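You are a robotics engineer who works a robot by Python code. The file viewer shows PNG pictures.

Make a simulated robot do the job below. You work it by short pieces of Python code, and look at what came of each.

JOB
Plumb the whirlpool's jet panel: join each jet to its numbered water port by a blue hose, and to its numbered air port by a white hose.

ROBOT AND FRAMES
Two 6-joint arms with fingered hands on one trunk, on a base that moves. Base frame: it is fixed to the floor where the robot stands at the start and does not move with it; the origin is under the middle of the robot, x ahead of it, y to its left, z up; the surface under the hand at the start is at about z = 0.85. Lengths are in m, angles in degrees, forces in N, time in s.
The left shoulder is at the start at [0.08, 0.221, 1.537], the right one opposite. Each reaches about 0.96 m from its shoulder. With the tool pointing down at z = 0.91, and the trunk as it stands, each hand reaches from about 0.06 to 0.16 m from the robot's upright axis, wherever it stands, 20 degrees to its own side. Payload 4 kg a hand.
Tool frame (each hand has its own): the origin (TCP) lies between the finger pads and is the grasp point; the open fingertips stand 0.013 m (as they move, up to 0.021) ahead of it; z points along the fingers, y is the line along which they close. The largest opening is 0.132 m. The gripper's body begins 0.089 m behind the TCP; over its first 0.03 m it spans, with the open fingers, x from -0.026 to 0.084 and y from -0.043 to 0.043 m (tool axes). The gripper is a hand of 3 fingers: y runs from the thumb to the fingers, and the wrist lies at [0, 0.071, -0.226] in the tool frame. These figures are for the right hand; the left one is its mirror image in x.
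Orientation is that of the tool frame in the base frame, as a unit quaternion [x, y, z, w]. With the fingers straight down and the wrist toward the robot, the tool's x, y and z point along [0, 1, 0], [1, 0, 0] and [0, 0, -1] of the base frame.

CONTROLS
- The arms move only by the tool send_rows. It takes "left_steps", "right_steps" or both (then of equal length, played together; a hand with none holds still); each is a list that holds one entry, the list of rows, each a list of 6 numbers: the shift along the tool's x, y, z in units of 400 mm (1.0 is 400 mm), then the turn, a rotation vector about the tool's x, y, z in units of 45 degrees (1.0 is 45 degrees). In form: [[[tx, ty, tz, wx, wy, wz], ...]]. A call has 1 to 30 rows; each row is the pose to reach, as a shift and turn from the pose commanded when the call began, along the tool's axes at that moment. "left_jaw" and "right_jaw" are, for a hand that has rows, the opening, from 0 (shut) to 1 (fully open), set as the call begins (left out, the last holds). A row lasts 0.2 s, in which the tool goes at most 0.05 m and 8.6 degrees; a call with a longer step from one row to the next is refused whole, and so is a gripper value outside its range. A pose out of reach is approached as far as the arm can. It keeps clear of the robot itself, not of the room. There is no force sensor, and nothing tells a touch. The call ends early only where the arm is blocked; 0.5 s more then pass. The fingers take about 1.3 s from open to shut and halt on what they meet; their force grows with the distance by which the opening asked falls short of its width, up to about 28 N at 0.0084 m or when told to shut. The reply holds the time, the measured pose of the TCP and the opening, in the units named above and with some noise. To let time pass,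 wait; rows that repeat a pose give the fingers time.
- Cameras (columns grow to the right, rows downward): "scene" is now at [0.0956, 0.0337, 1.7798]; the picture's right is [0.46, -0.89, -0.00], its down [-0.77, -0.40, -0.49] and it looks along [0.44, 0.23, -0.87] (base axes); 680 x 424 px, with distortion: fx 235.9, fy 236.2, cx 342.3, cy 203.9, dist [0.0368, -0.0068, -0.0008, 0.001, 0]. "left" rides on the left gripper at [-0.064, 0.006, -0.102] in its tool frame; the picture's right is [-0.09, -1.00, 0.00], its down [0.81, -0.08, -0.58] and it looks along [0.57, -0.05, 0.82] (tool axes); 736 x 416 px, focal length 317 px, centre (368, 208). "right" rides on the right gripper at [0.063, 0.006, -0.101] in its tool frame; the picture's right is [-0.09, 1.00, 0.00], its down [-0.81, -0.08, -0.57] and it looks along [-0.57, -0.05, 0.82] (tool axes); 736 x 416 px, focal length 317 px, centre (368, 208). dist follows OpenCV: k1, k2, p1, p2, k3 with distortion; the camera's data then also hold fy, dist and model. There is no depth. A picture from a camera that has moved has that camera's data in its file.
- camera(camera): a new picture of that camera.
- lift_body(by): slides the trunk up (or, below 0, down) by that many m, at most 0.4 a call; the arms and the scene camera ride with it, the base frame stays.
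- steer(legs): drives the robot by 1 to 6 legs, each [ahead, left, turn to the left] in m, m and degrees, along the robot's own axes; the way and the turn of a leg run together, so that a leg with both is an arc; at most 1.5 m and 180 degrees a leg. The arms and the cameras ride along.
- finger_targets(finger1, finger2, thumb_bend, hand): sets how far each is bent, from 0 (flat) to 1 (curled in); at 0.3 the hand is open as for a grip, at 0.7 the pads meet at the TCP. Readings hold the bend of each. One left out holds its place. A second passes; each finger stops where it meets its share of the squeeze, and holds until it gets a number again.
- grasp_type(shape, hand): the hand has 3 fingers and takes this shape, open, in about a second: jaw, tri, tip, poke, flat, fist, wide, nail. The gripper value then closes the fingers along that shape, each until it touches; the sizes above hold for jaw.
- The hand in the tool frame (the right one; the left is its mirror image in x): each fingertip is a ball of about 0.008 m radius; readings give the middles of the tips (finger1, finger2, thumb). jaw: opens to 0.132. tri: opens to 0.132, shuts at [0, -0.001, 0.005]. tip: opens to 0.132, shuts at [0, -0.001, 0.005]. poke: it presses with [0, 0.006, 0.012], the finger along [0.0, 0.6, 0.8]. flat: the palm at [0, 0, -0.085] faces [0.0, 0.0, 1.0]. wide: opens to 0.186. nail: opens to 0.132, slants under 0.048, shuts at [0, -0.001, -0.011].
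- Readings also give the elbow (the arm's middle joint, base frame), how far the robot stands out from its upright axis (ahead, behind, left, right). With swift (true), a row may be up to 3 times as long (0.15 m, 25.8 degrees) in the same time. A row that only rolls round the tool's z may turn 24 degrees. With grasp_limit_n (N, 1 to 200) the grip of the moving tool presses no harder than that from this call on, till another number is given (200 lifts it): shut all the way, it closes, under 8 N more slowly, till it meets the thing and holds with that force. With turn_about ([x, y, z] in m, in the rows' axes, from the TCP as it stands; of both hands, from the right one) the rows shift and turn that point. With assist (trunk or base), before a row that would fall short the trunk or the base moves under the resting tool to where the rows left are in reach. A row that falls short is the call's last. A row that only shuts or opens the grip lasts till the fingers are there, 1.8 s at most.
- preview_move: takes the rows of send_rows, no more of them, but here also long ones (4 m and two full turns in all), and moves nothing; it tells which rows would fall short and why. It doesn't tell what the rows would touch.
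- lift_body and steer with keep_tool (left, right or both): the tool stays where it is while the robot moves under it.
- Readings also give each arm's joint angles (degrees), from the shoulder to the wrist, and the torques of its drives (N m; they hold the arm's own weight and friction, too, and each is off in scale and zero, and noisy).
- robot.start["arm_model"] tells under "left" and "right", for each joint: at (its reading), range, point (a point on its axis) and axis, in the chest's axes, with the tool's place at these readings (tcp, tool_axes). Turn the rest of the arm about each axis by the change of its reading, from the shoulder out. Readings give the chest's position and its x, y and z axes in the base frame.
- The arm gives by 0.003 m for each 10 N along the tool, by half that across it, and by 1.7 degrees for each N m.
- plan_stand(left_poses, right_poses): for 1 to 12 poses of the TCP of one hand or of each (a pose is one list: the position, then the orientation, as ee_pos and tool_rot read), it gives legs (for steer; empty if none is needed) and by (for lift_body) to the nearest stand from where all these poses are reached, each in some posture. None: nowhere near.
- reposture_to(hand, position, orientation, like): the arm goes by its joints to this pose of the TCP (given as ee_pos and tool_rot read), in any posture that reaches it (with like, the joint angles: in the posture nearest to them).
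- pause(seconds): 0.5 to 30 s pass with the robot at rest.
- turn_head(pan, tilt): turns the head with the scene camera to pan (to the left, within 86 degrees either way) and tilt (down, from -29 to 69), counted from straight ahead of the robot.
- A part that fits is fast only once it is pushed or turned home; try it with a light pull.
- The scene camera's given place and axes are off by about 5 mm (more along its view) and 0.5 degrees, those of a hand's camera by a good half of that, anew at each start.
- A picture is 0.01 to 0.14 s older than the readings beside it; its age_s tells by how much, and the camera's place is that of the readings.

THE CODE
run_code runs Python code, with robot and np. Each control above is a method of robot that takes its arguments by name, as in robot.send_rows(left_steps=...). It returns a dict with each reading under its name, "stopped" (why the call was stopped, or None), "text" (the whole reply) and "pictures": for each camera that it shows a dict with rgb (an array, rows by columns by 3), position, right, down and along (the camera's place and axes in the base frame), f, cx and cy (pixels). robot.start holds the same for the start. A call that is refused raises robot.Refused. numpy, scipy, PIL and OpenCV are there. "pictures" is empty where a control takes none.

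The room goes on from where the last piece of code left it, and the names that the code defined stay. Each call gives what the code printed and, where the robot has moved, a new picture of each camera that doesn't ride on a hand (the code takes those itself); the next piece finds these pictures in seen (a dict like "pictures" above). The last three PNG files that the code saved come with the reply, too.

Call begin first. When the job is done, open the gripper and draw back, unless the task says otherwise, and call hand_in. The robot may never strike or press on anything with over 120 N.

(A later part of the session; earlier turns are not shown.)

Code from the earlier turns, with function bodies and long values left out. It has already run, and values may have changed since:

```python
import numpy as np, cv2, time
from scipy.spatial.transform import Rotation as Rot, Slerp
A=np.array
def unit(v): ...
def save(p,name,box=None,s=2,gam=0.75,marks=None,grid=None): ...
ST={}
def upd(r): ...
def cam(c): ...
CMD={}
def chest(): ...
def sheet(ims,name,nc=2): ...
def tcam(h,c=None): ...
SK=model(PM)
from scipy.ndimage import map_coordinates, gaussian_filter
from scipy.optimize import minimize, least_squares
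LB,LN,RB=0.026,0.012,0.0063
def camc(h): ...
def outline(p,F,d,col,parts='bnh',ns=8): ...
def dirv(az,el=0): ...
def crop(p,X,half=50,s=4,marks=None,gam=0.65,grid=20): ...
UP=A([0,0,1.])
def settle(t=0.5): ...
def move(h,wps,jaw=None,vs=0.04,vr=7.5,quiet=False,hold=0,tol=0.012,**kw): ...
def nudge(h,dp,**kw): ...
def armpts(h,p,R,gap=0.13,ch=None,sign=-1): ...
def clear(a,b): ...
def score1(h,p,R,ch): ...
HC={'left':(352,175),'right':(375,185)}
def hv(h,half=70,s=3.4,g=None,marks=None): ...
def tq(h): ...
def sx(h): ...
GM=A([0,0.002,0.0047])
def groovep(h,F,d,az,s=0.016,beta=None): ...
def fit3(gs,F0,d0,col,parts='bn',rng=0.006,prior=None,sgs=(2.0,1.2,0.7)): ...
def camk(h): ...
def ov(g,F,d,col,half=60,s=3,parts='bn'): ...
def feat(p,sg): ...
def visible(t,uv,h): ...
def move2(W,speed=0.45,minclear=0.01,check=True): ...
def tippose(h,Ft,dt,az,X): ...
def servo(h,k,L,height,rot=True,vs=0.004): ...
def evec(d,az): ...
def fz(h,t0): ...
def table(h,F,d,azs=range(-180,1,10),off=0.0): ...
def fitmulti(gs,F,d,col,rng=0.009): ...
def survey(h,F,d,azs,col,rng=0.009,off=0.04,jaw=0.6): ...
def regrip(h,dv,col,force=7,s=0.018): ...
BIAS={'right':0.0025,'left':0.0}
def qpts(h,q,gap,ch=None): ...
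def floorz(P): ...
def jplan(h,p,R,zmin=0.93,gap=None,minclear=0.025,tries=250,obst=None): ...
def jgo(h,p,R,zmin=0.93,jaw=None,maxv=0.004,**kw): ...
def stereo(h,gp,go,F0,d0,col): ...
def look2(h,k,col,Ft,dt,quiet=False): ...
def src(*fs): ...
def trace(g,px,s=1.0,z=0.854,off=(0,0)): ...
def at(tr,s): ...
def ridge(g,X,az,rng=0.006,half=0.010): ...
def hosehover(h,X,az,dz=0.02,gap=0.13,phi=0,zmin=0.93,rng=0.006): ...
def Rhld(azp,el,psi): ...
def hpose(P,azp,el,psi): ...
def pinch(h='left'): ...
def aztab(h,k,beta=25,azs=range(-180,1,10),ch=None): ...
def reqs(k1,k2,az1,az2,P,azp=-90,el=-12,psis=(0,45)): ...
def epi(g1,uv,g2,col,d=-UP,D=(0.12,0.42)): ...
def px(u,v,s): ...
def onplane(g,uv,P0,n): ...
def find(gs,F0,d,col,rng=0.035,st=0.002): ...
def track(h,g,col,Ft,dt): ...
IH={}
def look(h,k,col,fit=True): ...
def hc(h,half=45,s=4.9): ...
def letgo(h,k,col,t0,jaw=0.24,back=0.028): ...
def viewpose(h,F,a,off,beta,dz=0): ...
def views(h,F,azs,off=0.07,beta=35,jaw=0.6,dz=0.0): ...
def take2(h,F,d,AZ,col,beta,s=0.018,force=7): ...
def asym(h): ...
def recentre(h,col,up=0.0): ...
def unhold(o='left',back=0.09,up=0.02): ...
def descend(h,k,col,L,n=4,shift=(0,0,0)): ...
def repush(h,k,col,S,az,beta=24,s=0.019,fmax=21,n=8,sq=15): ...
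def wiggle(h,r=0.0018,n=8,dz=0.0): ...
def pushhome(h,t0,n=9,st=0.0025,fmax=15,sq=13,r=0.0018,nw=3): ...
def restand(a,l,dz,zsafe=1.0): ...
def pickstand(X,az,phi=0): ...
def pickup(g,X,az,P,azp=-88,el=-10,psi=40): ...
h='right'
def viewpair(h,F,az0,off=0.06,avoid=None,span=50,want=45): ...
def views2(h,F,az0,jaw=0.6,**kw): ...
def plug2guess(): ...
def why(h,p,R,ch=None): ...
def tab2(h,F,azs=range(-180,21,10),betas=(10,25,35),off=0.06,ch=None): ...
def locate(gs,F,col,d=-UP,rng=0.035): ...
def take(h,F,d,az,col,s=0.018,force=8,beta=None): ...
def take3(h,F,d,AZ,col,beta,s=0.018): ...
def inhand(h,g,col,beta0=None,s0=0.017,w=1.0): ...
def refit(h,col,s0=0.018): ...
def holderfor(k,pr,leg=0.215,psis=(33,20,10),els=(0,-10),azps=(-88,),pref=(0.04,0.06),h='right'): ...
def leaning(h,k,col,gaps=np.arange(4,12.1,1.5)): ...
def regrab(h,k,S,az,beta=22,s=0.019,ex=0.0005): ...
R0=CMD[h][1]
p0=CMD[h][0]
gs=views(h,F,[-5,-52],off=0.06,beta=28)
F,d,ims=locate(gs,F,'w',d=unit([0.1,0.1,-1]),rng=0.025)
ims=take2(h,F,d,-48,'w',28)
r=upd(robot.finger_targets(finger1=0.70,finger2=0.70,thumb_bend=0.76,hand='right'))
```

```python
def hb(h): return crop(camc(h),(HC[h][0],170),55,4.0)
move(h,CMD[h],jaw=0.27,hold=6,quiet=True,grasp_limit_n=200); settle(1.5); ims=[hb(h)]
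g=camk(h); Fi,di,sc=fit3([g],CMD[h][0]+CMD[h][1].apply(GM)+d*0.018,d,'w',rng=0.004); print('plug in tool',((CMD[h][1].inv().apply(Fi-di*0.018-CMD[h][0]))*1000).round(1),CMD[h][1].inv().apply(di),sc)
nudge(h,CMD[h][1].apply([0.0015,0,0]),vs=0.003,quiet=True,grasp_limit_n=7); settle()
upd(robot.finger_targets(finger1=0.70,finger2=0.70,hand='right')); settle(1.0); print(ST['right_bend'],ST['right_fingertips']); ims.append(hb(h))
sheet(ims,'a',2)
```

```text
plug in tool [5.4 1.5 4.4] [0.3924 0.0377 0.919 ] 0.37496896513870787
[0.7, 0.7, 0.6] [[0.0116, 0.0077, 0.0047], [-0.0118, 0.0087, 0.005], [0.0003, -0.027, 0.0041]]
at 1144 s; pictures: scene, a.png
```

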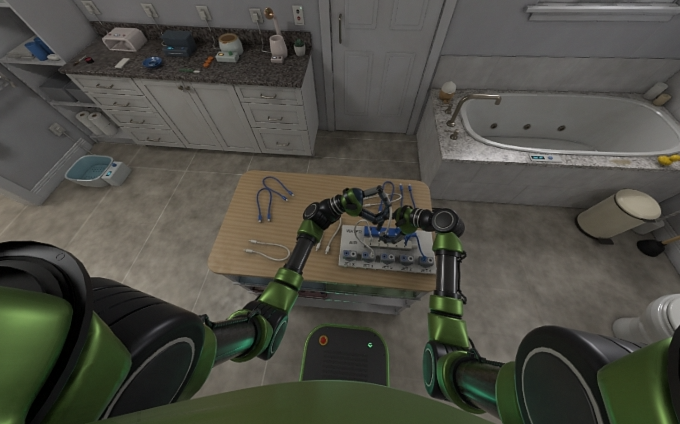

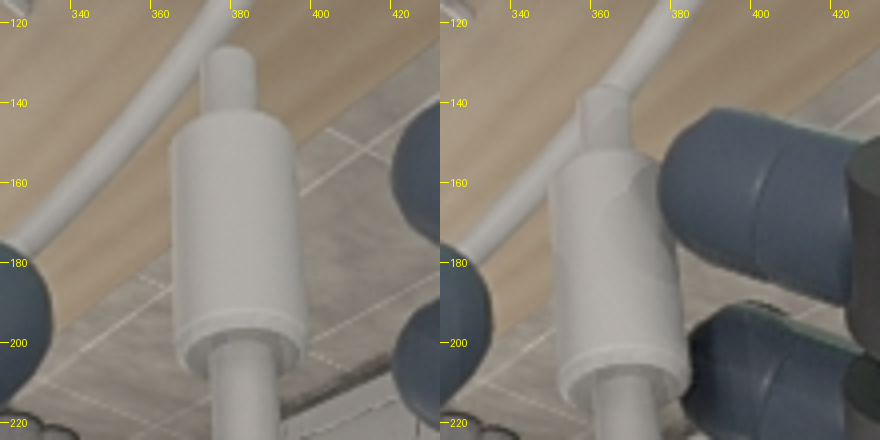

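```python
upd(robot.finger_targets(thumb_bend=0.76,hand='right')); settle(1.5); print(ST['right_bend'],ST['right_fingertips']); ims=[refit(h,'w')]
settle(5.0); print(ST['right_bend'],ST['right_fingertips']); ims.append(refit(h,'w')); sheet(ims,'a',2)
```

```text
[0.68, 0.7, 0.67] [[0.0119, 0.0097, 0.0068], [-0.0118, 0.0087, 0.005], [0.0003, -0.0129, 0.0029]]
inhand Ft [ 7.4 -2.5 20.5] beta 24.2 s 17.3 sc 0.37
[0.69, 0.7, 0.67] [[0.0121, 0.0089, 0.0051], [-0.0113, 0.0086, 0.0061], [0.0003, -0.0129, 0.0029]]
inhand Ft [ 2.8 -0.8 22.6] beta 7.9 s 18.3 sc 0.40
at 1157 s; pictures: scene, a.png
```

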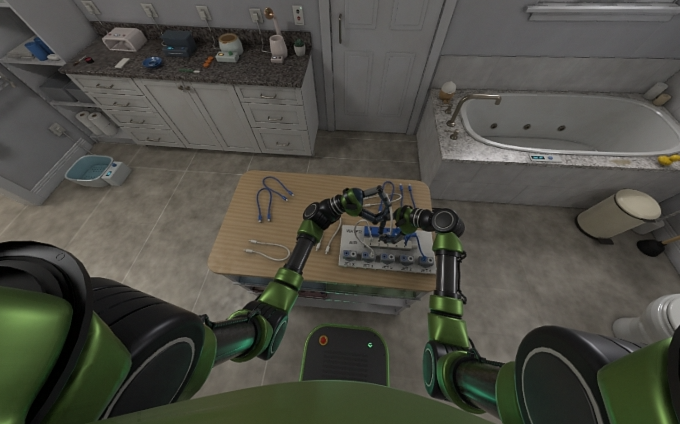

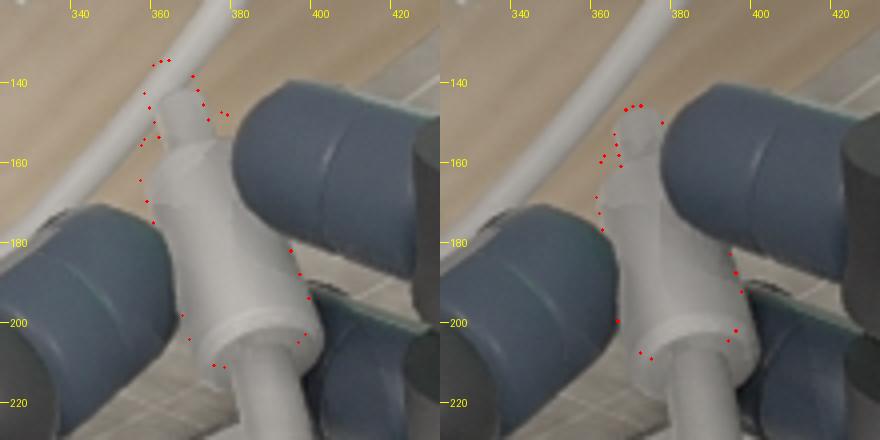

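```python
upd(robot.finger_targets(thumb_bend=0.62,hand='right'))
nudge(h,-d*0.005+CMD[h][1].apply([0,0.002,0]),vs=0.003,quiet=True); settle(1.0); ims=[hb(h)]
upd(robot.finger_targets(thumb_bend=0.76,hand='right')); settle(1.5); print(ST['right_bend'],ST['right_fingertips']); ims.append(refit(h,'w'))
settle(5.0); print(ST['right_bend'],ST['right_fingertips']); ims.append(refit(h,'w')); sheet(ims,'a',3)
```

```text
[0.69, 0.7, 0.68] [[0.0116, 0.0095, 0.006], [-0.0119, 0.0079, 0.0047], [0.0003, -0.0118, 0.0037]]
inhand Ft [ 5.  -0.7 22.8] beta 14.2 s 18.9 sc 0.43
[0.69, 0.7, 0.68] [[0.0118, 0.0082, 0.0062], [-0.0119, 0.0079, 0.0047], [0.0003, -0.0118, 0.0037]]
inhand Ft [ 3.5  0.2 22.5] beta 10.8 s 18.3 sc 0.43
at 1176 s; pictures: scene, a.png
```

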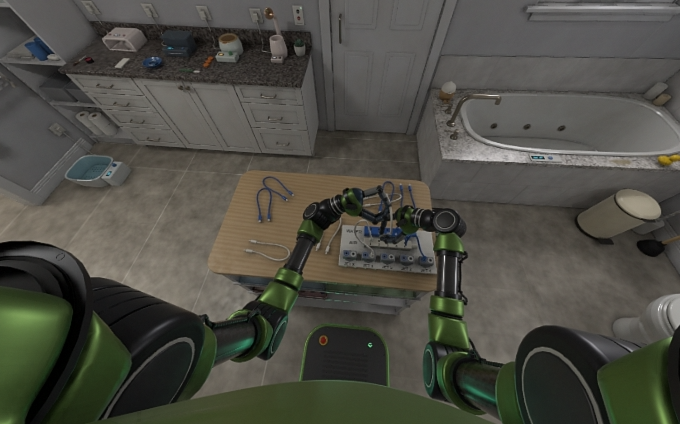

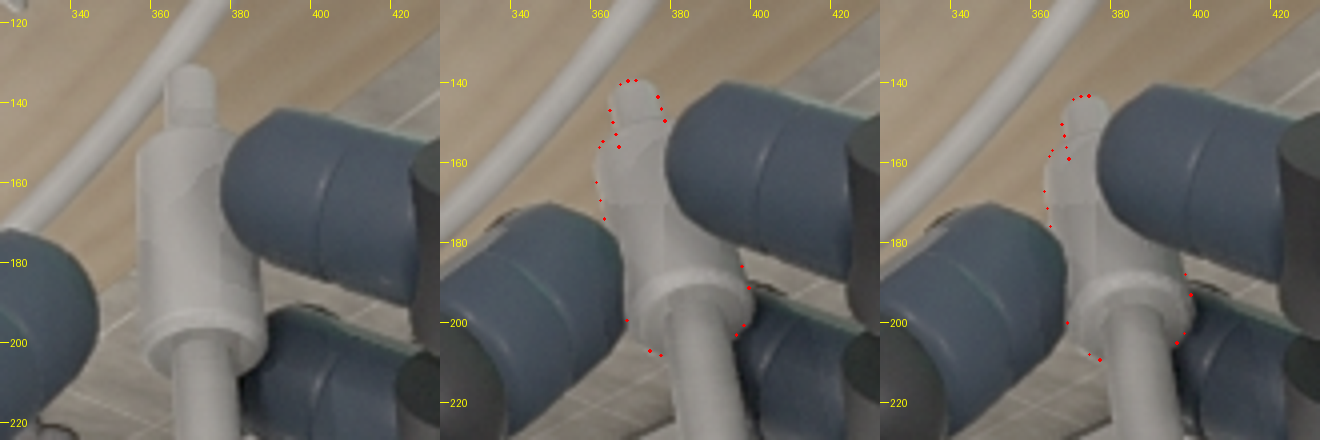

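```python
k='J5w'; AZ=-45
pr=tippose(h,*IH[h],AZ,SK[k]+UP*0.022); pl=holderfor(k,pr,leg=0.205)
move2({h:[(pr[0]+UP*0.09,pr[1]),pr],'left':[(pl[0]+UP*0.085,pl[1]),pl]},speed=0.35); settle(1.0)
L=look(h,k,'w'); ims=[L['im']]; servo(h,k,L,0.010); L=look(h,k,'w'); ims.append(L['im']); servo(h,k,L,0.007); L=look(h,k,'w'); ims.append(L['im']); print(ST['right_fingertips']); sheet(ims,'a',3); save(L['gp'],'b',s=1.2)
```

```text
holder [  0.04    0.1     0.174  20.      0.    -88.     13.656   0.047]
J5w n=7 tip [-2.  -2.1 25.8] tilt [-3.5 -4.5] beta 11.6 Ft [ 3.6  2.6 21.6] sc 0.45
J5w n=5 (target unseen) tip [-2.2  0.7 10.4] tilt [-4.2 -0.7] beta 9.0 Ft [ 2.8  3.4 21.3] sc 0.52
J5w n=5 (target unseen) tip [-0.9  0.9  6.2] tilt [-0.1  1.3] beta 7.9 Ft [ 2.5  3.6 21.7] sc 0.51
[[0.0121, 0.0093, 0.0064], [-0.0116, 0.0089, 0.0068], [-0.0001, -0.0108, 0.003]]
at 1190 s; pictures: scene, a.png, b.png
```

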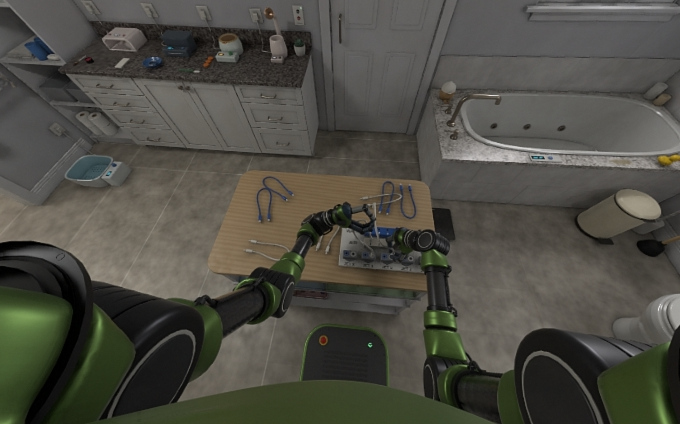

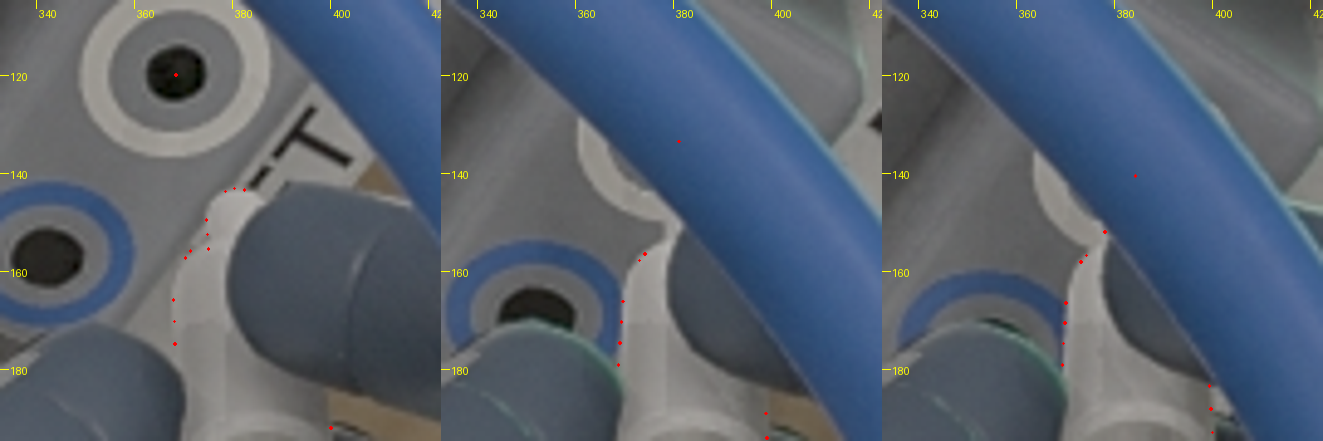

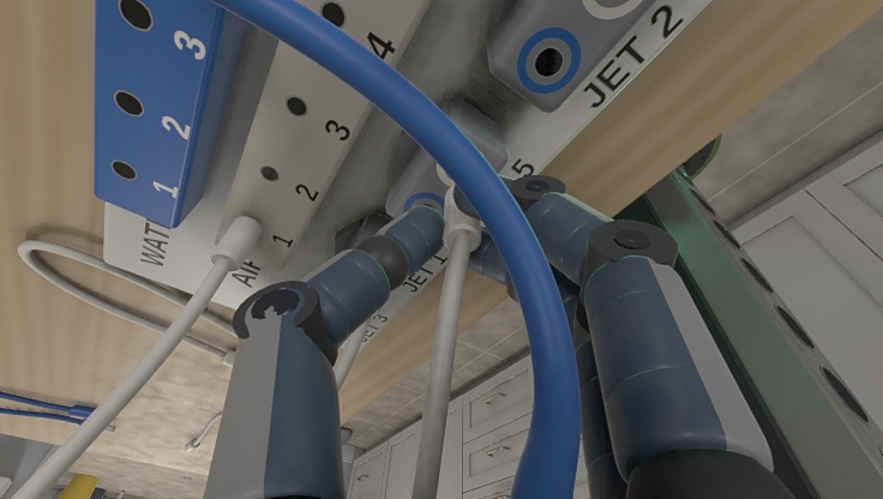

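```python
def swing(h,da,up=0.0):
    p0,R0=CMD[h]; Ft,dt=IH[h]; tip=p0+R0.apply(Ft+dt*LN); W=[]
    for f in np.linspace(0,1,max(2,int(abs(da)/4)+1))[1:]:
        R=Rot.from_euler('z',da*f,degrees=True)*R0; W.append((tip+UP*up-R.apply(Ft+dt*LN),R))
    move2({h:W},speed=0.4); settle(0.7)
swing(h,17,0.003); AZ+=17
L=look(h,k,'w'); ims=[L['im']]; servo(h,k,L,0.007); L=look(h,k,'w'); ims.append(L['im']); print(ST['right_fingertips']); sheet(ims,'a',3); save(L['gp'],'b',s=1.2)
```

```text
J5w n=7 tip [-0.5 -0.2  9.2] tilt [-1.3  0.1] beta 8.0 Ft [ 2.6  3.9 21.9] sc 0.43
J5w n=5 (target unseen) tip [0.6 0.3 6.3] tilt [1.1 0.9] beta 8.2 Ft [ 2.7  3.2 22.2] sc 0.42
[[0.0121, 0.0093, 0.0064], [-0.0116, 0.0089, 0.0068], [-0.0001, -0.0108, 0.003]]
at 1194 s; pictures: scene, a.png, b.png
```

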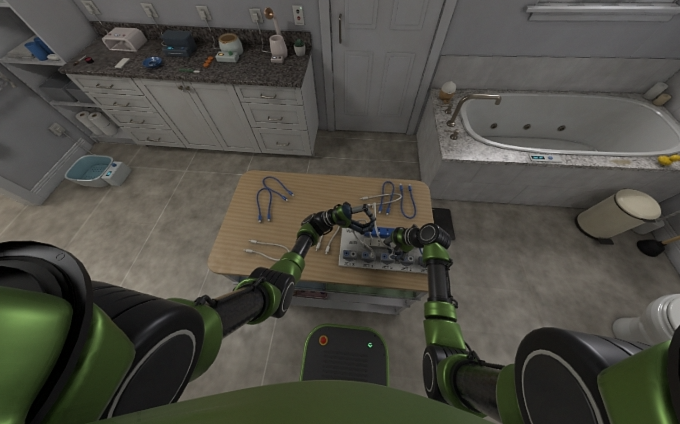

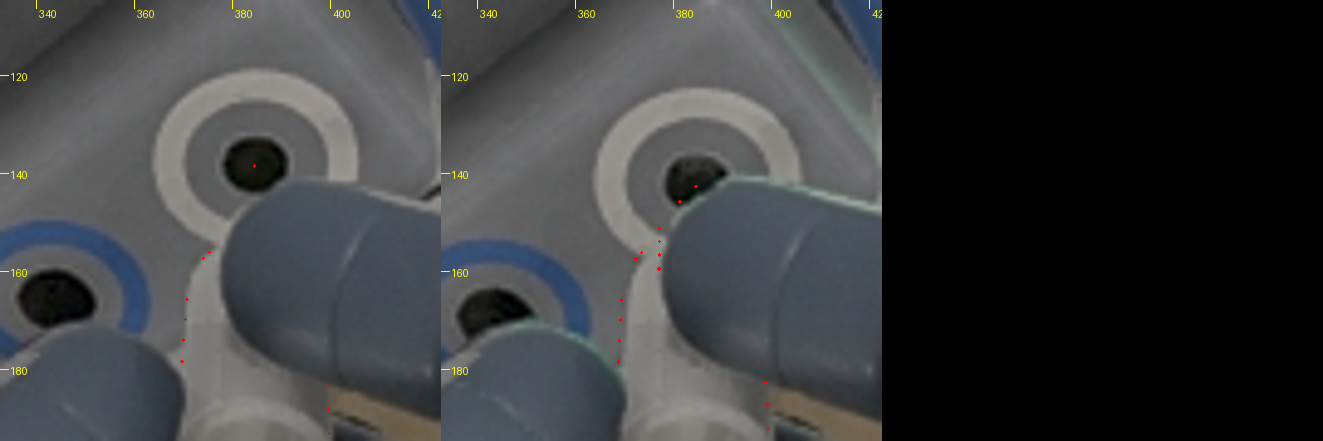

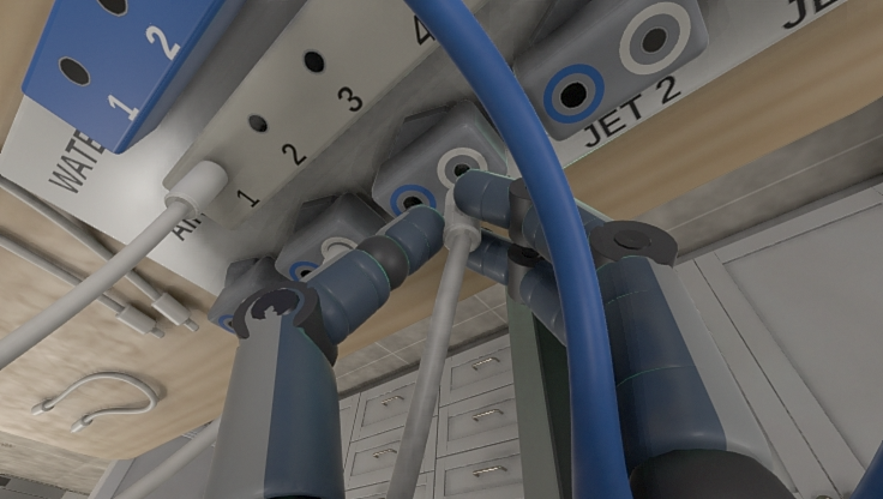

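```python
nudge(h,[0,0,0.004],vs=0.003,quiet=True)
pl=hpose(SK[k]+UP*0.026+A([-0.05,0.075,0.185]),-88,0,25); print(score1('left',*pl,chest()),clear(armpts(h,*CMD[h],0.01),armpts('left',*pl,0.0)))
move2({'left':pl},speed=0.3); settle(3.0)
ims=[refit(h,'w')]; L=look(h,k,'w'); ims.append(L['im']); print(ST['right_fingertips']); sheet(ims,'a',2); save(L['gp'],'b',s=1.2)
```

```text
22.925255150188832 0.05240754149609516
inhand Ft [ 3.5  3.1 21.9] beta 12.1 s 17.8 sc 0.52
J5w n=7 tip [ 3.1 -0.4 11. ] tilt [4.9 0.9] beta 12.1 Ft [ 3.5  3.1 21.9] sc 0.53
[[0.0121, 0.0093, 0.0064], [-0.012, 0.0089, 0.0064], [-0.0001, -0.0108, 0.003]]
at 1200 s; pictures: scene, a.png, b.png
```

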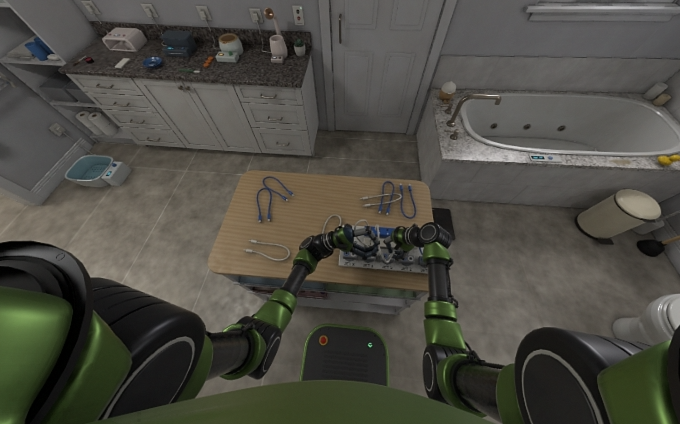

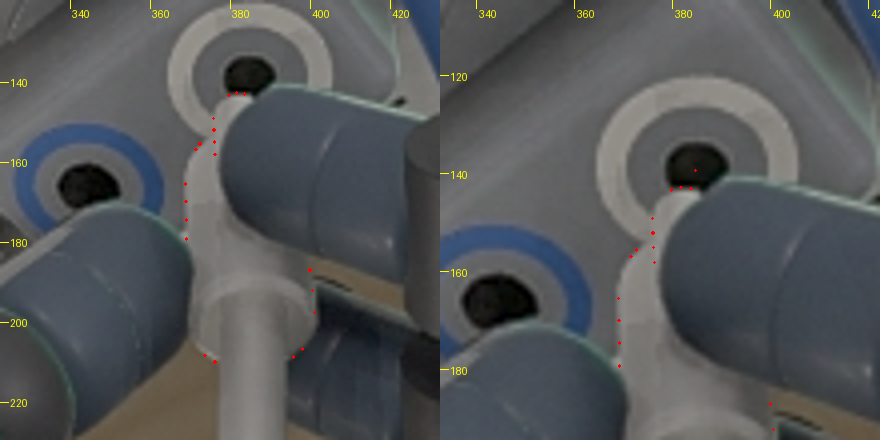

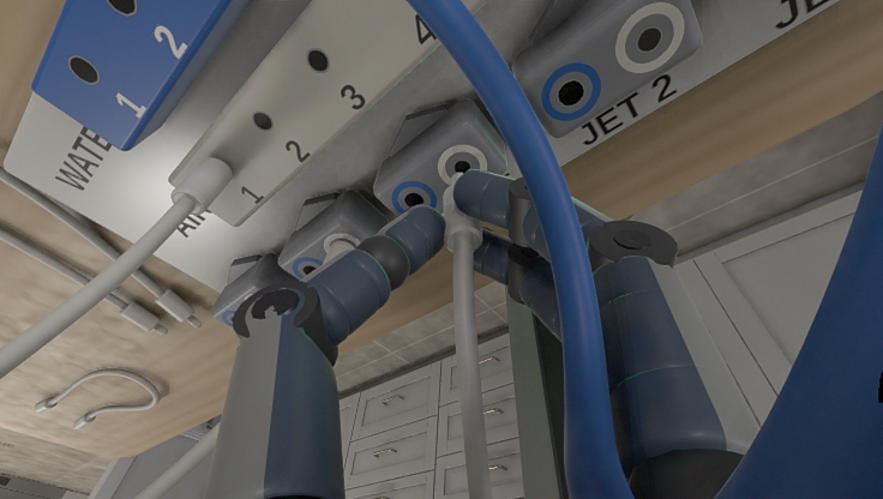

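```python
servo(h,k,L,0.007); L=look(h,k,'w'); t0,ims=descend(h,k,'w',L); sheet([L['im']]+ims,'a',3); print(ST['right_fingertips'])
```

```text
J5w n=7 tip [0.1 0.6 7.1] tilt [1.9 0.4] beta 13.2 Ft [ 3.9  2.8 21.8] sc 0.50
heights 1,-1,-3,-5: forces [-0.5, -0.2, 1.3, 1.5]
[[0.012, 0.0082, 0.005], [-0.012, 0.0089, 0.0064], [-0.0001, -0.0108, 0.003]]
at 1207 s; pictures: scene, a.png
```

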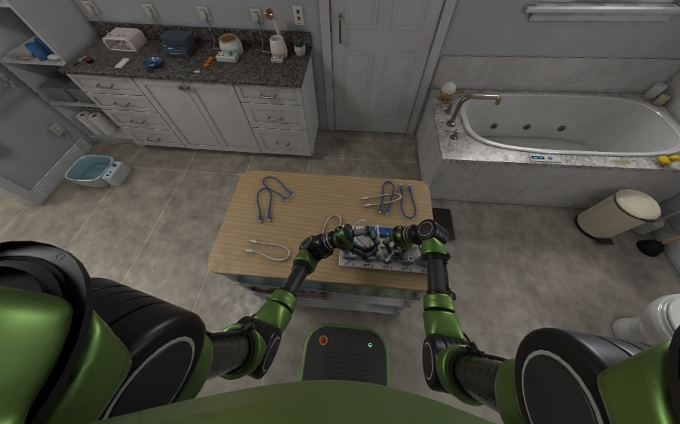

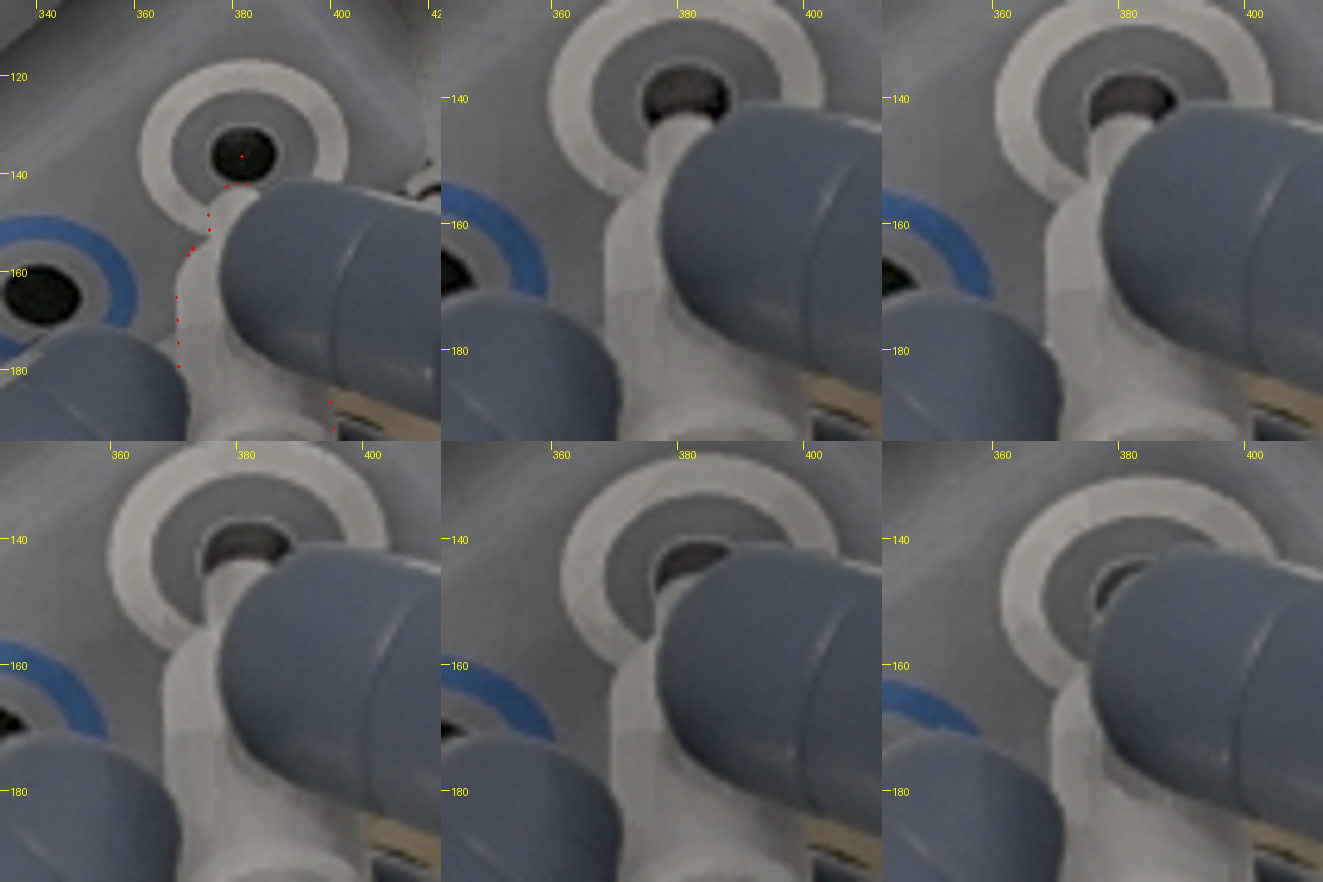

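```python
nudge(h,[0,0,0.008],vs=0.003,quiet=True); settle(2.0)
ims=[refit(h,'w',s0=0.017)]; L=look(h,k,'w'); ims.append(L['im']); print(ST['right_fingertips'],ST['right_bend']); sheet(ims,'a',2)
```

```text
inhand Ft [ 2.3  2.8 19.2] beta 10.2 s 14.9 sc 0.46
J5w n=5 tip [-1.2  1.4  6.3] tilt [-0.2  2.5] beta 10.2 Ft [ 2.3  2.8 19.2] sc 0.47
[[0.0123, 0.008, 0.0063], [-0.0125, 0.0099, 0.0072], [-0.0001, -0.0108, 0.003]] [0.7, 0.69, 0.68]
at 1211 s; pictures: scene, a.png
```

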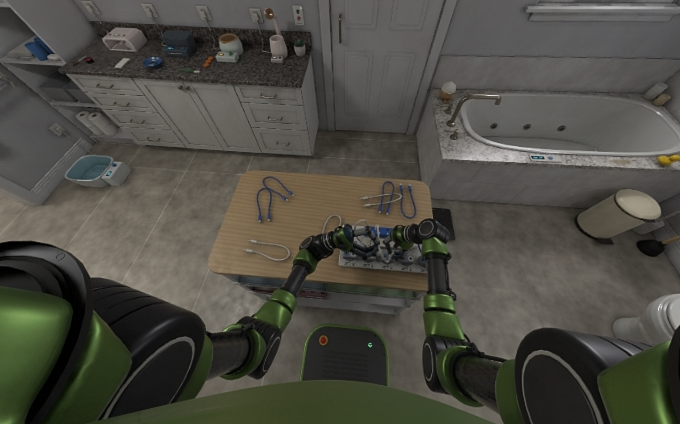

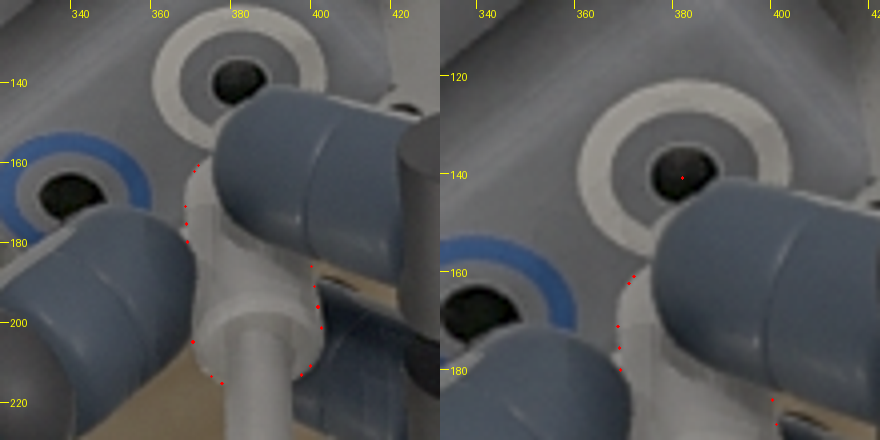

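```python
move(h,CMD[h],jaw=0,hold=4,grasp_limit_n=8,quiet=True); settle(1.0); print(ST['right_fingertips'])
ims=[refit(h,'w',s0=0.015)]; BIAS['right']=0.0012
L=look(h,k,'w'); servo(h,k,L,0.004); L=look(h,k,'w'); ims.append(L['im']); servo(h,k,L,0.002,rot=False); t0=tq(h)
for i in range(4):
    wiggle(h,0.0012,dz=-0.0018); f=fz(h,t0); L=look(h,k,'w',fit=False); print('fz %.1f'%f); ims.append(hc(h,50,4.4))
    if f>3: break
sheet(ims,'a',3)
```

```text
[[0.0122, 0.004, 0.006], [-0.0119, 0.0051, 0.006], [-0.0002, -0.0119, 0.004]]
inhand Ft [ 7.   2.6 18.4] beta 26.0 s 15.6 sc 0.49
J5w n=4 (target unseen) tip [ 4.8 -2.8  5.4] tilt [11.1 -9.9] beta 26.0 Ft [ 7.   2.6 18.4] sc 0.49
J5w n=8 tip [0.3 0.8 4.1] tilt [0.2 0.3] beta 26.4 Ft [ 7.2  2.5 18.4] sc 0.43
J5w n=9 tip [ 0.4 -0.3  0.7] tilt [0.1 0.3] beta 26.4 Ft [ 7.2  2.5 18.4] sc 0.00
fz 0.7
J5w n=8 (target unseen) tip [ 0.2 -0.1 -0.9] tilt [0.2 0.3] beta 26.4 Ft [ 7.2  2.5 18.4] sc 0.00
fz 1.5
J5w n=8 (target unseen) tip [-0.2  0.7 -2.8] tilt [0.1 0.3] beta 26.4 Ft [ 7.2  2.5 18.4] sc 0.00
fz 2.1
J5w n=8 (target unseen) tip [ 0.3  0.1 -3.4] tilt [0.2 0.4] beta 26.4 Ft [ 7.2  2.5 18.4] sc 0.00
fz 5.7
at 1228 s; pictures: scene, a.png
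```

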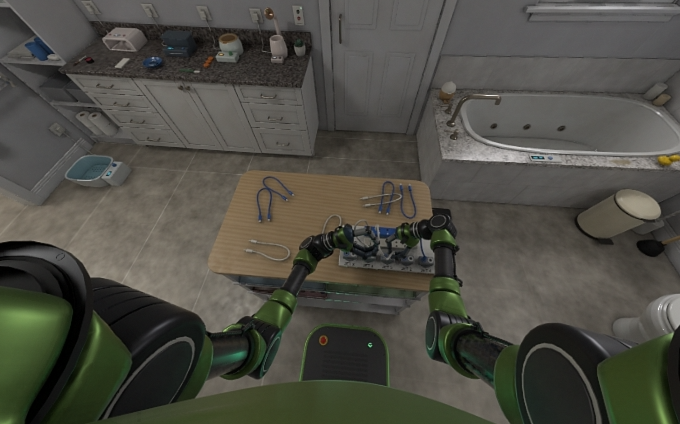

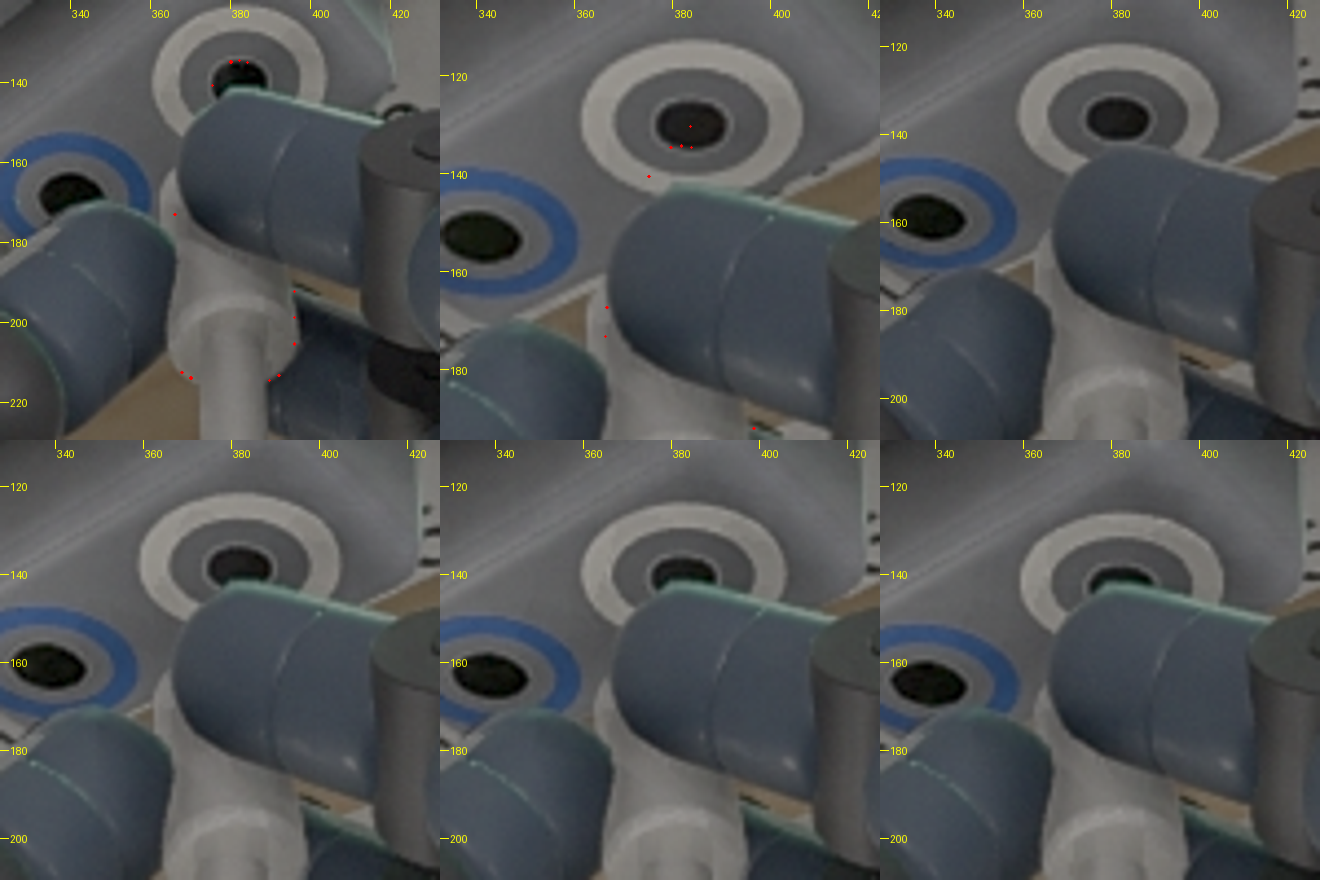

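```python
nudge(h,[0,0,0.02],vs=0.006,quiet=True)
R0=CMD[h][1]; p0=CMD[h][0]
pr=groovep(h,[0.447,-0.05,1.04],-UP,-42,beta=28)
move2({h:[(p0+UP*0.05,R0),pr],'left':[(CMD['left'][0]+UP*0.05,CMD['left'][1]),hpose([0.45,-0.03,1.22],-88,0,33)]},speed=0.35)
move(h,CMD[h],jaw=0.6,hold=5,quiet=True,grasp_limit_n=200); nudge(h,dirv(-42)*0.05+UP*0.02,vs=0.015,quiet=True); settle(1.0)
F=pinch()+A([-0.018,-0.003,-0.181])
gs=views(h,F,[-5,-52],off=0.06,beta=28)
F,d,ims=locate(gs,F,'w',d=unit([0.15,0.15,-1]),rng=0.02); sheet(ims,'a',2); print(F-pinch()); table(h,F,d,range(-70,21,10)); save(gs[1],'b',s=1.2)
```

```text
view az -5 beta 28 margin 6
view az -52 beta 28 margin 11
locate [ 0.4488 -0.0334  1.0214] [ 0.3143  0.1943 -0.9292] [np.float64(0.65), np.float64(0.29)]
[-0.0012 -0.0034 -0.1986]
az      -70  -60  -50  -40  -30  -20  -10    0   10   20
marg     10   13   17   20   23   26   21   15    9    4
clear    57   49   41   32   24   14    3   -7  -18  -28
marg     13   17   21   24   28   25   20   14    9    4
clear    88   79   70   60   51   41   32   21   12    4
at 1243 s; pictures: scene, a.png, b.png
```

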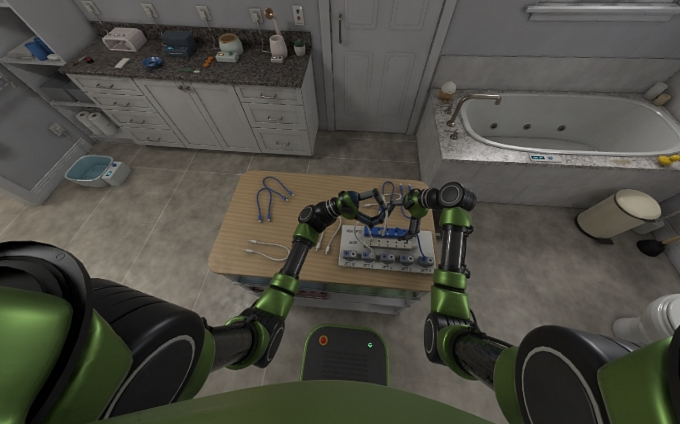

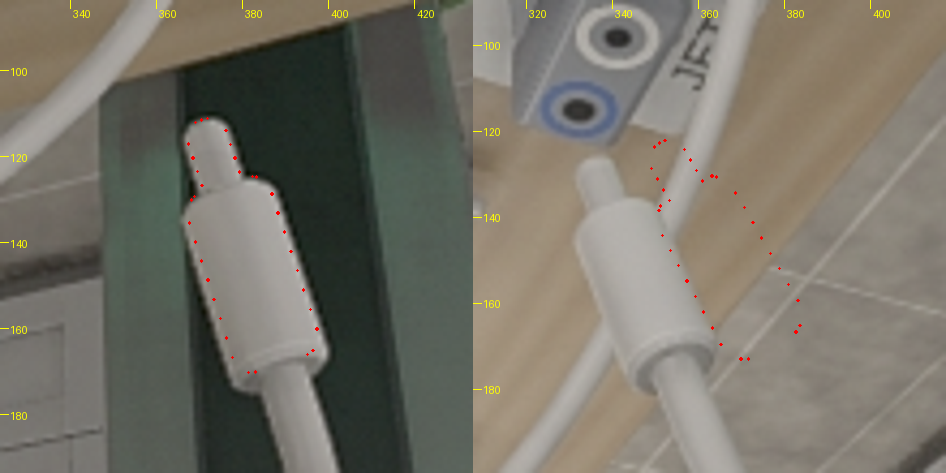

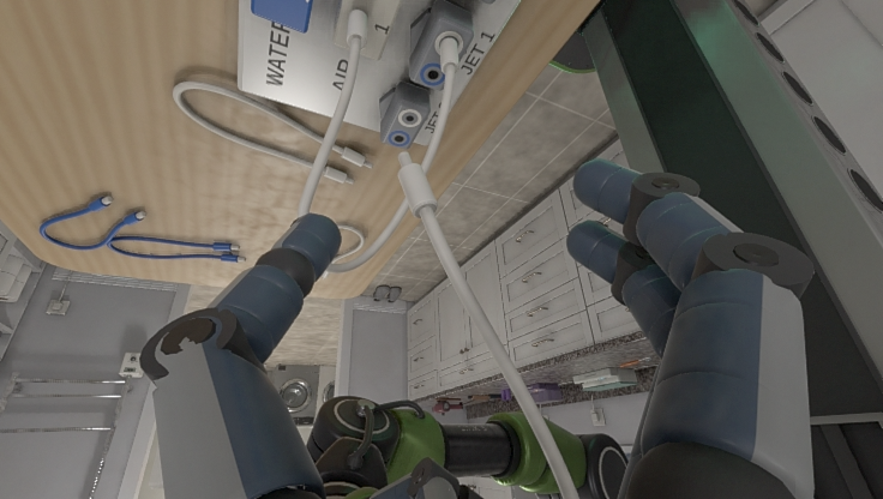

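```python
def samp(I,P): return np.stack([map_coordinates(I[...,k],[P[:,1],P[:,0]],order=1,mode='nearest') for k in range(3)],1)
def eterms(p,F,d,col,sg,parts):
    uv,nn,W=outline(p,F,d,col,parts); I=feat(p,sg); e=max(1,sg)
    v=np.sqrt(np.linalg.norm(samp(I,uv+nn*e)-samp(I,uv-nn*e),axis=1)+0.01)
    ins=samp(feat(p,0.7),uv-nn*2.6); ch=ins[:,1]/1.25; Lm=ins[:,0]*2      # log(b/r), log luminance
    nb=(24 if 'b' in parts else 0)+(10 if 'f' in parts else 0)
    w=np.exp(-(np.clip(np.abs(ch+0.04)-0.06,0,None)/0.15)**2)*np.clip((Lm-3.9)/0.5,0,1)
    if col=='b': w[:nb]=np.clip((ch[:nb]-0.35)/0.25,0,1)
    return uv,v*(0.3+0.7*w),W
def escore(p,F,d,col,sg,parts='bn'):
    parts=parts.replace('h',''); uv,v,W=eterms(p,F,d,col,sg,parts); return (v*W).sum()/W.sum()
def escore2(p,F,d,col,sg,h):
    uv,v,W=eterms(p,F,d,col,sg,'bn'); ok=visible(p,uv,h); return ((v*W*ok).sum()+0.3*6)/((W*ok).sum()+6)
for gg,uvs in((gs[0],[(382,150),(373,120),(360,100)]),(gs[1],[(345,155),(337,130),(380,140),(410,190)])):
    f_=samp(feat(gg,.7),A(uvs,float)); print((f_[:,0]*2).round(2),(f_[:,1]/1.25).round(2))
F,d,ims=locate(gs,F,'w',d=d,rng=0.025); sheet(ims,'a',2); print(F-pinch()); table(h,F,d,range(-70,21,10)); sheet([hv('left')],'b',1)
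```

```text
[2.11 1.94 1.1 ] [-0.12 -0.1  -0.26]
[2.27 2.07 1.36 1.29] [-0.09 -0.1  -0.37 -0.14]
locate [ 0.4628 -0.0348  1.0346] [ 0.2418  0.1818 -0.9532] [np.float64(0.24), np.float64(0.1)]
[ 0.0128 -0.0048 -0.1854]
az      -70  -60  -50  -40  -30  -20  -10    0   10   20
marg     14   18   21   25   28   23   17   12    6    1
clear    51   45   40   34   29   23   16   10    3   -1
marg     17   21   25   29   27   22   16   11    6    2
clear    84   79   73   68   63   58   51   44   36   22
at 1243 s; pictures: a.png, b.png
```

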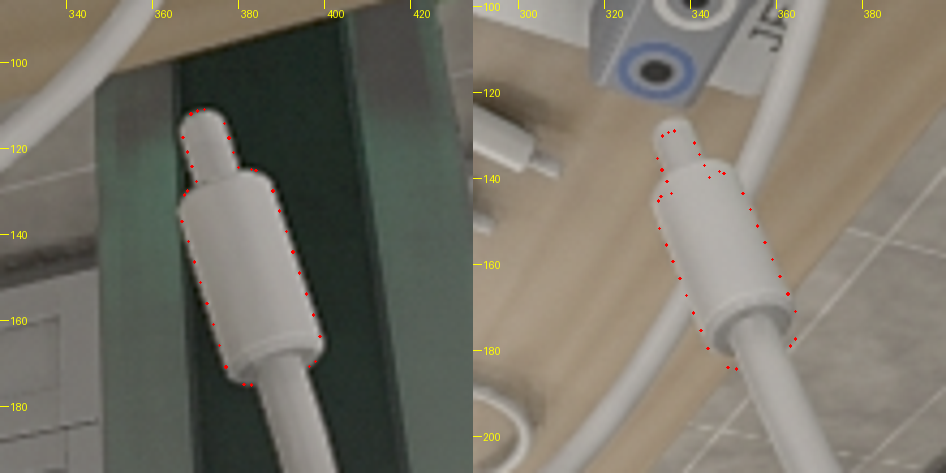

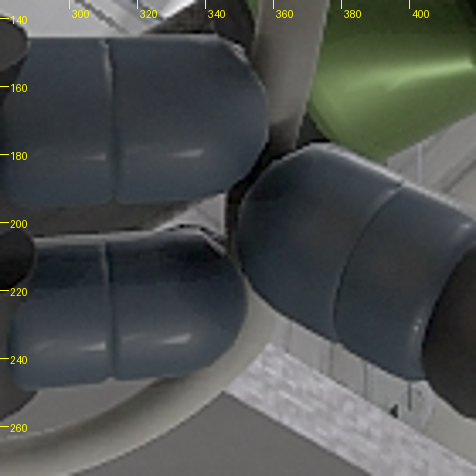

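```python
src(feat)
def colf(p):
    if 'colf' not in p:
        im=np.log(cv2.GaussianBlur(p['rgb'].astype(np.float32),(0,0),0.7)+12); p['colf']=np.stack([im.mean(2),im[...,2]-im[...,0],im[...,1]-im.mean(2)],-1)
    return p['colf']
for gg,uvs in((gs[0],[(382,150),(373,120),(360,100)]),(gs[1],[(345,155),(337,130),(380,140),(410,190),(500,150)]),(L['gp'],[(382,195),(382,128),(400,160),(345,160),(100,60)])):
    f_=samp(colf(gg),A(uvs,float)); print(f_.T.round(2))
```

```text
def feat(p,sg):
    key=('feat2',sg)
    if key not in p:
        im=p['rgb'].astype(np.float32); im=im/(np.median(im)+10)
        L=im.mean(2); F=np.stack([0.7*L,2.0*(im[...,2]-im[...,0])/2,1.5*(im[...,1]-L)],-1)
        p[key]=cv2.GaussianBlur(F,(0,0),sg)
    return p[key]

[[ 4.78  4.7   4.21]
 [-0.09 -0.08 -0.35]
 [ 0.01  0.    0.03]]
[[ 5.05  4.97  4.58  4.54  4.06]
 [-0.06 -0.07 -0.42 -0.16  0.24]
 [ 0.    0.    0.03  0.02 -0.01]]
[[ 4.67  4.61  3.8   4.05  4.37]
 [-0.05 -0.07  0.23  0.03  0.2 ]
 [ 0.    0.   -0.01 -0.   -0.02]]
at 1243 s; pictures: none, as the robot has not moved
```

```python
def eterms(p,F,d,col,sg,parts):
    uv,nn,W=outline(p,F,d,col,parts); I=feat(p,sg); e=max(1,sg)
    v=np.sqrt(np.linalg.norm(samp(I,uv+nn*e)-samp(I,uv-nn*e),axis=1)+0.01)
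    ins=samp(colf(p),uv-nn*2.6); ch=ins[:,1]; Lm=ins[:,0]
    nb=(24 if 'b' in parts else 0)+(10 if 'f' in parts else 0)
    w=np.exp(-(np.clip(np.abs(ch+0.06)-0.07,0,None)/0.14)**2)*np.clip((Lm-3.9)/0.4,0,1)
    if col=='b': w[:nb]=np.clip((ch[:nb]-0.33)/0.22,0,1)
    return uv,np.minimum(v,0.75)*(0.3+0.7*w),W
gs=views(h,F,[-55,-15],off=0.05,beta=28)
F,d,ims=locate(gs,F,'w',d=d,rng=0.015); sheet(ims,'a',2); print(F-pinch())
```

```text
view az -55 beta 28 margin 10
view az -15 beta 28 margin 12
locate [ 0.4646 -0.038   1.0356] [ 0.2119  0.184  -0.9598] [np.float64(0.4), np.float64(0.57)]
[ 0.0146 -0.008  -0.1844]
at 1247 s; pictures: scene, a.png
```

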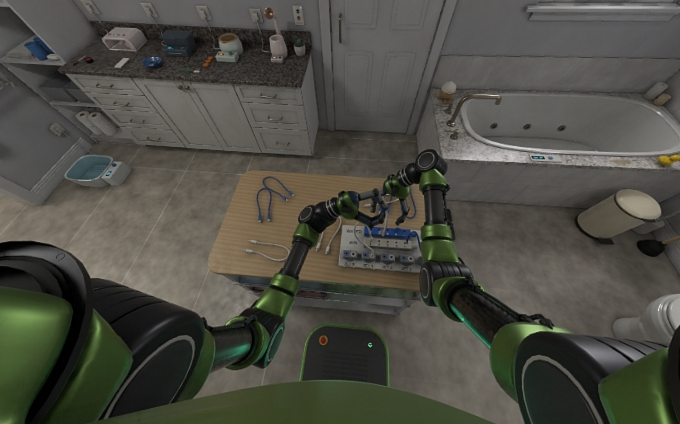

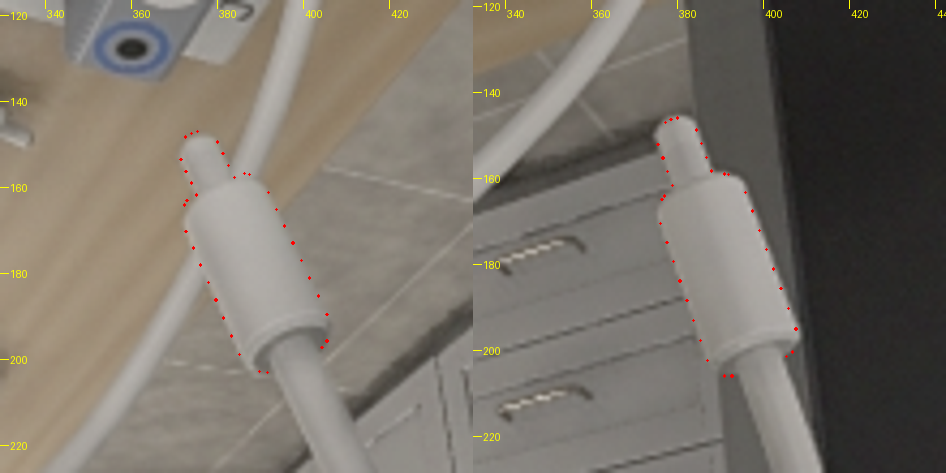

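```python
def ftar(h,cam_f=None,oth=None,thumb=None):
    t=A(ST[h+'_fingertips']); i=0 if t[0][0]*sx(h)>0 else 1; a={}
    if cam_f is not None: a['finger%d'%(i+1)]=cam_f; a['finger%d'%(2-i)]=oth
    if thumb is not None: a['thumb_bend']=thumb
    upd(robot.finger_targets(hand=h,**a))
def seat(h,col,beta,s,force=7,tries=2):
    """plug hangs between the open fingers: centre it on the fingers, set the depth, close"""
    move(h,CMD[h],quiet=True,grasp_limit_n=force); ftar(h,0.692,0.70); settle(1.0); ims=[]
    for it in range(tries):
        g=camc(h); t=dict(g); t.update(tcam(h)); b=np.radians(beta)
        def un(x):
            bb=b+x[0]*.02; dd=unit([sx(h)*np.sin(bb),x[1]*.02,np.cos(bb)]); return A([x[4]/1000,x[2]/1000,0.0044])+dd*(s+x[3]/1000),dd
        f=lambda x,sg: -escore2(t,*un(x),col,sg,h)+0.01*x[4]**2+0.0005*x[0]**2
        x=min([A([0,ty,y0,ss,0.]) for y0 in np.arange(-7,3.1,1) for ss in np.arange(-9,9.1,1.5) for ty in(-4,0,4)],key=lambda x:f(x,1.5))
        for sg in(1.2,.7):
            r=minimize(f,x,args=(sg,),method='Nelder-Mead',options=dict(initial_simplex=np.vstack([x,x+np.diag([2,2,.5,.6,.4])]),xatol=.05,fatol=2e-4)); x=r.x
        Ft,dt=un(x); uv=outline(t,Ft,dt,col,'bn')[0]; im=crop(t,(HC[h][0],170),55,4.0,uv[visible(t,uv,h)])
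        print('seat: s %.1f y %.1f beta %.0f sc %.2f'%(s*1000+x[3],x[2],np.degrees(b+x[0]*.02),-r.fun))
        if abs(x[3])<1.0: break
        nudge(h,CMD[h][1].apply(dt*x[3]/1000),vs=0.003,quiet=True); settle(0.7)
    ims.append(im); ftar(h,thumb=0.76); move(h,CMD[h],jaw=0,hold=3,grasp_limit_n=force,quiet=True); settle()
    print(ST[h+'_fingertips'],'asym %.1f'%(asym(h)*1000)); ims.append(refit(h,col,s0=s)); return ims
def take4(h,F,d,AZ,col,beta,s=0.019):
    move(h,CMD[h],jaw=0.3,hold=1,quiet=True,grasp_limit_n=200)
    p,R=groovep(h,F,d,AZ,s=s,beta=beta); e=evec(d,AZ); move2({h:(p+e*0.04+UP*0.008,R)},speed=0.7)
    move(h,(p+e*0.012,R),jaw=0.27,vs=0.008,quiet=True); settle(0.7); g=camk(h)
    Fi,di,sc=fit3([g],F,d,col,rng=0.003,sgs=(1.2,.7)); r=unit(Fi-g['position']); df=(Fi-F)@r
    F2=Fi-r*df+r*np.clip((df-0.0018)*0.4,-0.002,0.002); print('take: shift',((F2-F)*1000).round(1),'depth diff %.1f'%(df*1000),'sc %.2f'%sc)
    p,R=groovep(h,F2,d,AZ,s=s,beta=beta); move(h,(p,R),vs=0.005,quiet=True)
    return [ov(g,Fi,di,col,55,4.0)]+seat(h,col,beta,s)
ims=take4(h,F,d,-35,'w',28); sheet(ims,'a',3)
```

```text
take: shift [ 1.2 -0.3  0.5] depth diff -1.1 sc 0.40
seat: s 19.1 y -2.2 beta 29 sc 0.40
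[[0.0119, 0.0103, 0.0048], [-0.0123, 0.0066, 0.0046], [0.0001, -0.0107, 0.003]] asym 3.7
inhand Ft [ 7.1  1.5 22.2] beta 21.6 s 19.2 sc 0.39
at 1260 s; pictures: scene, a.png
```

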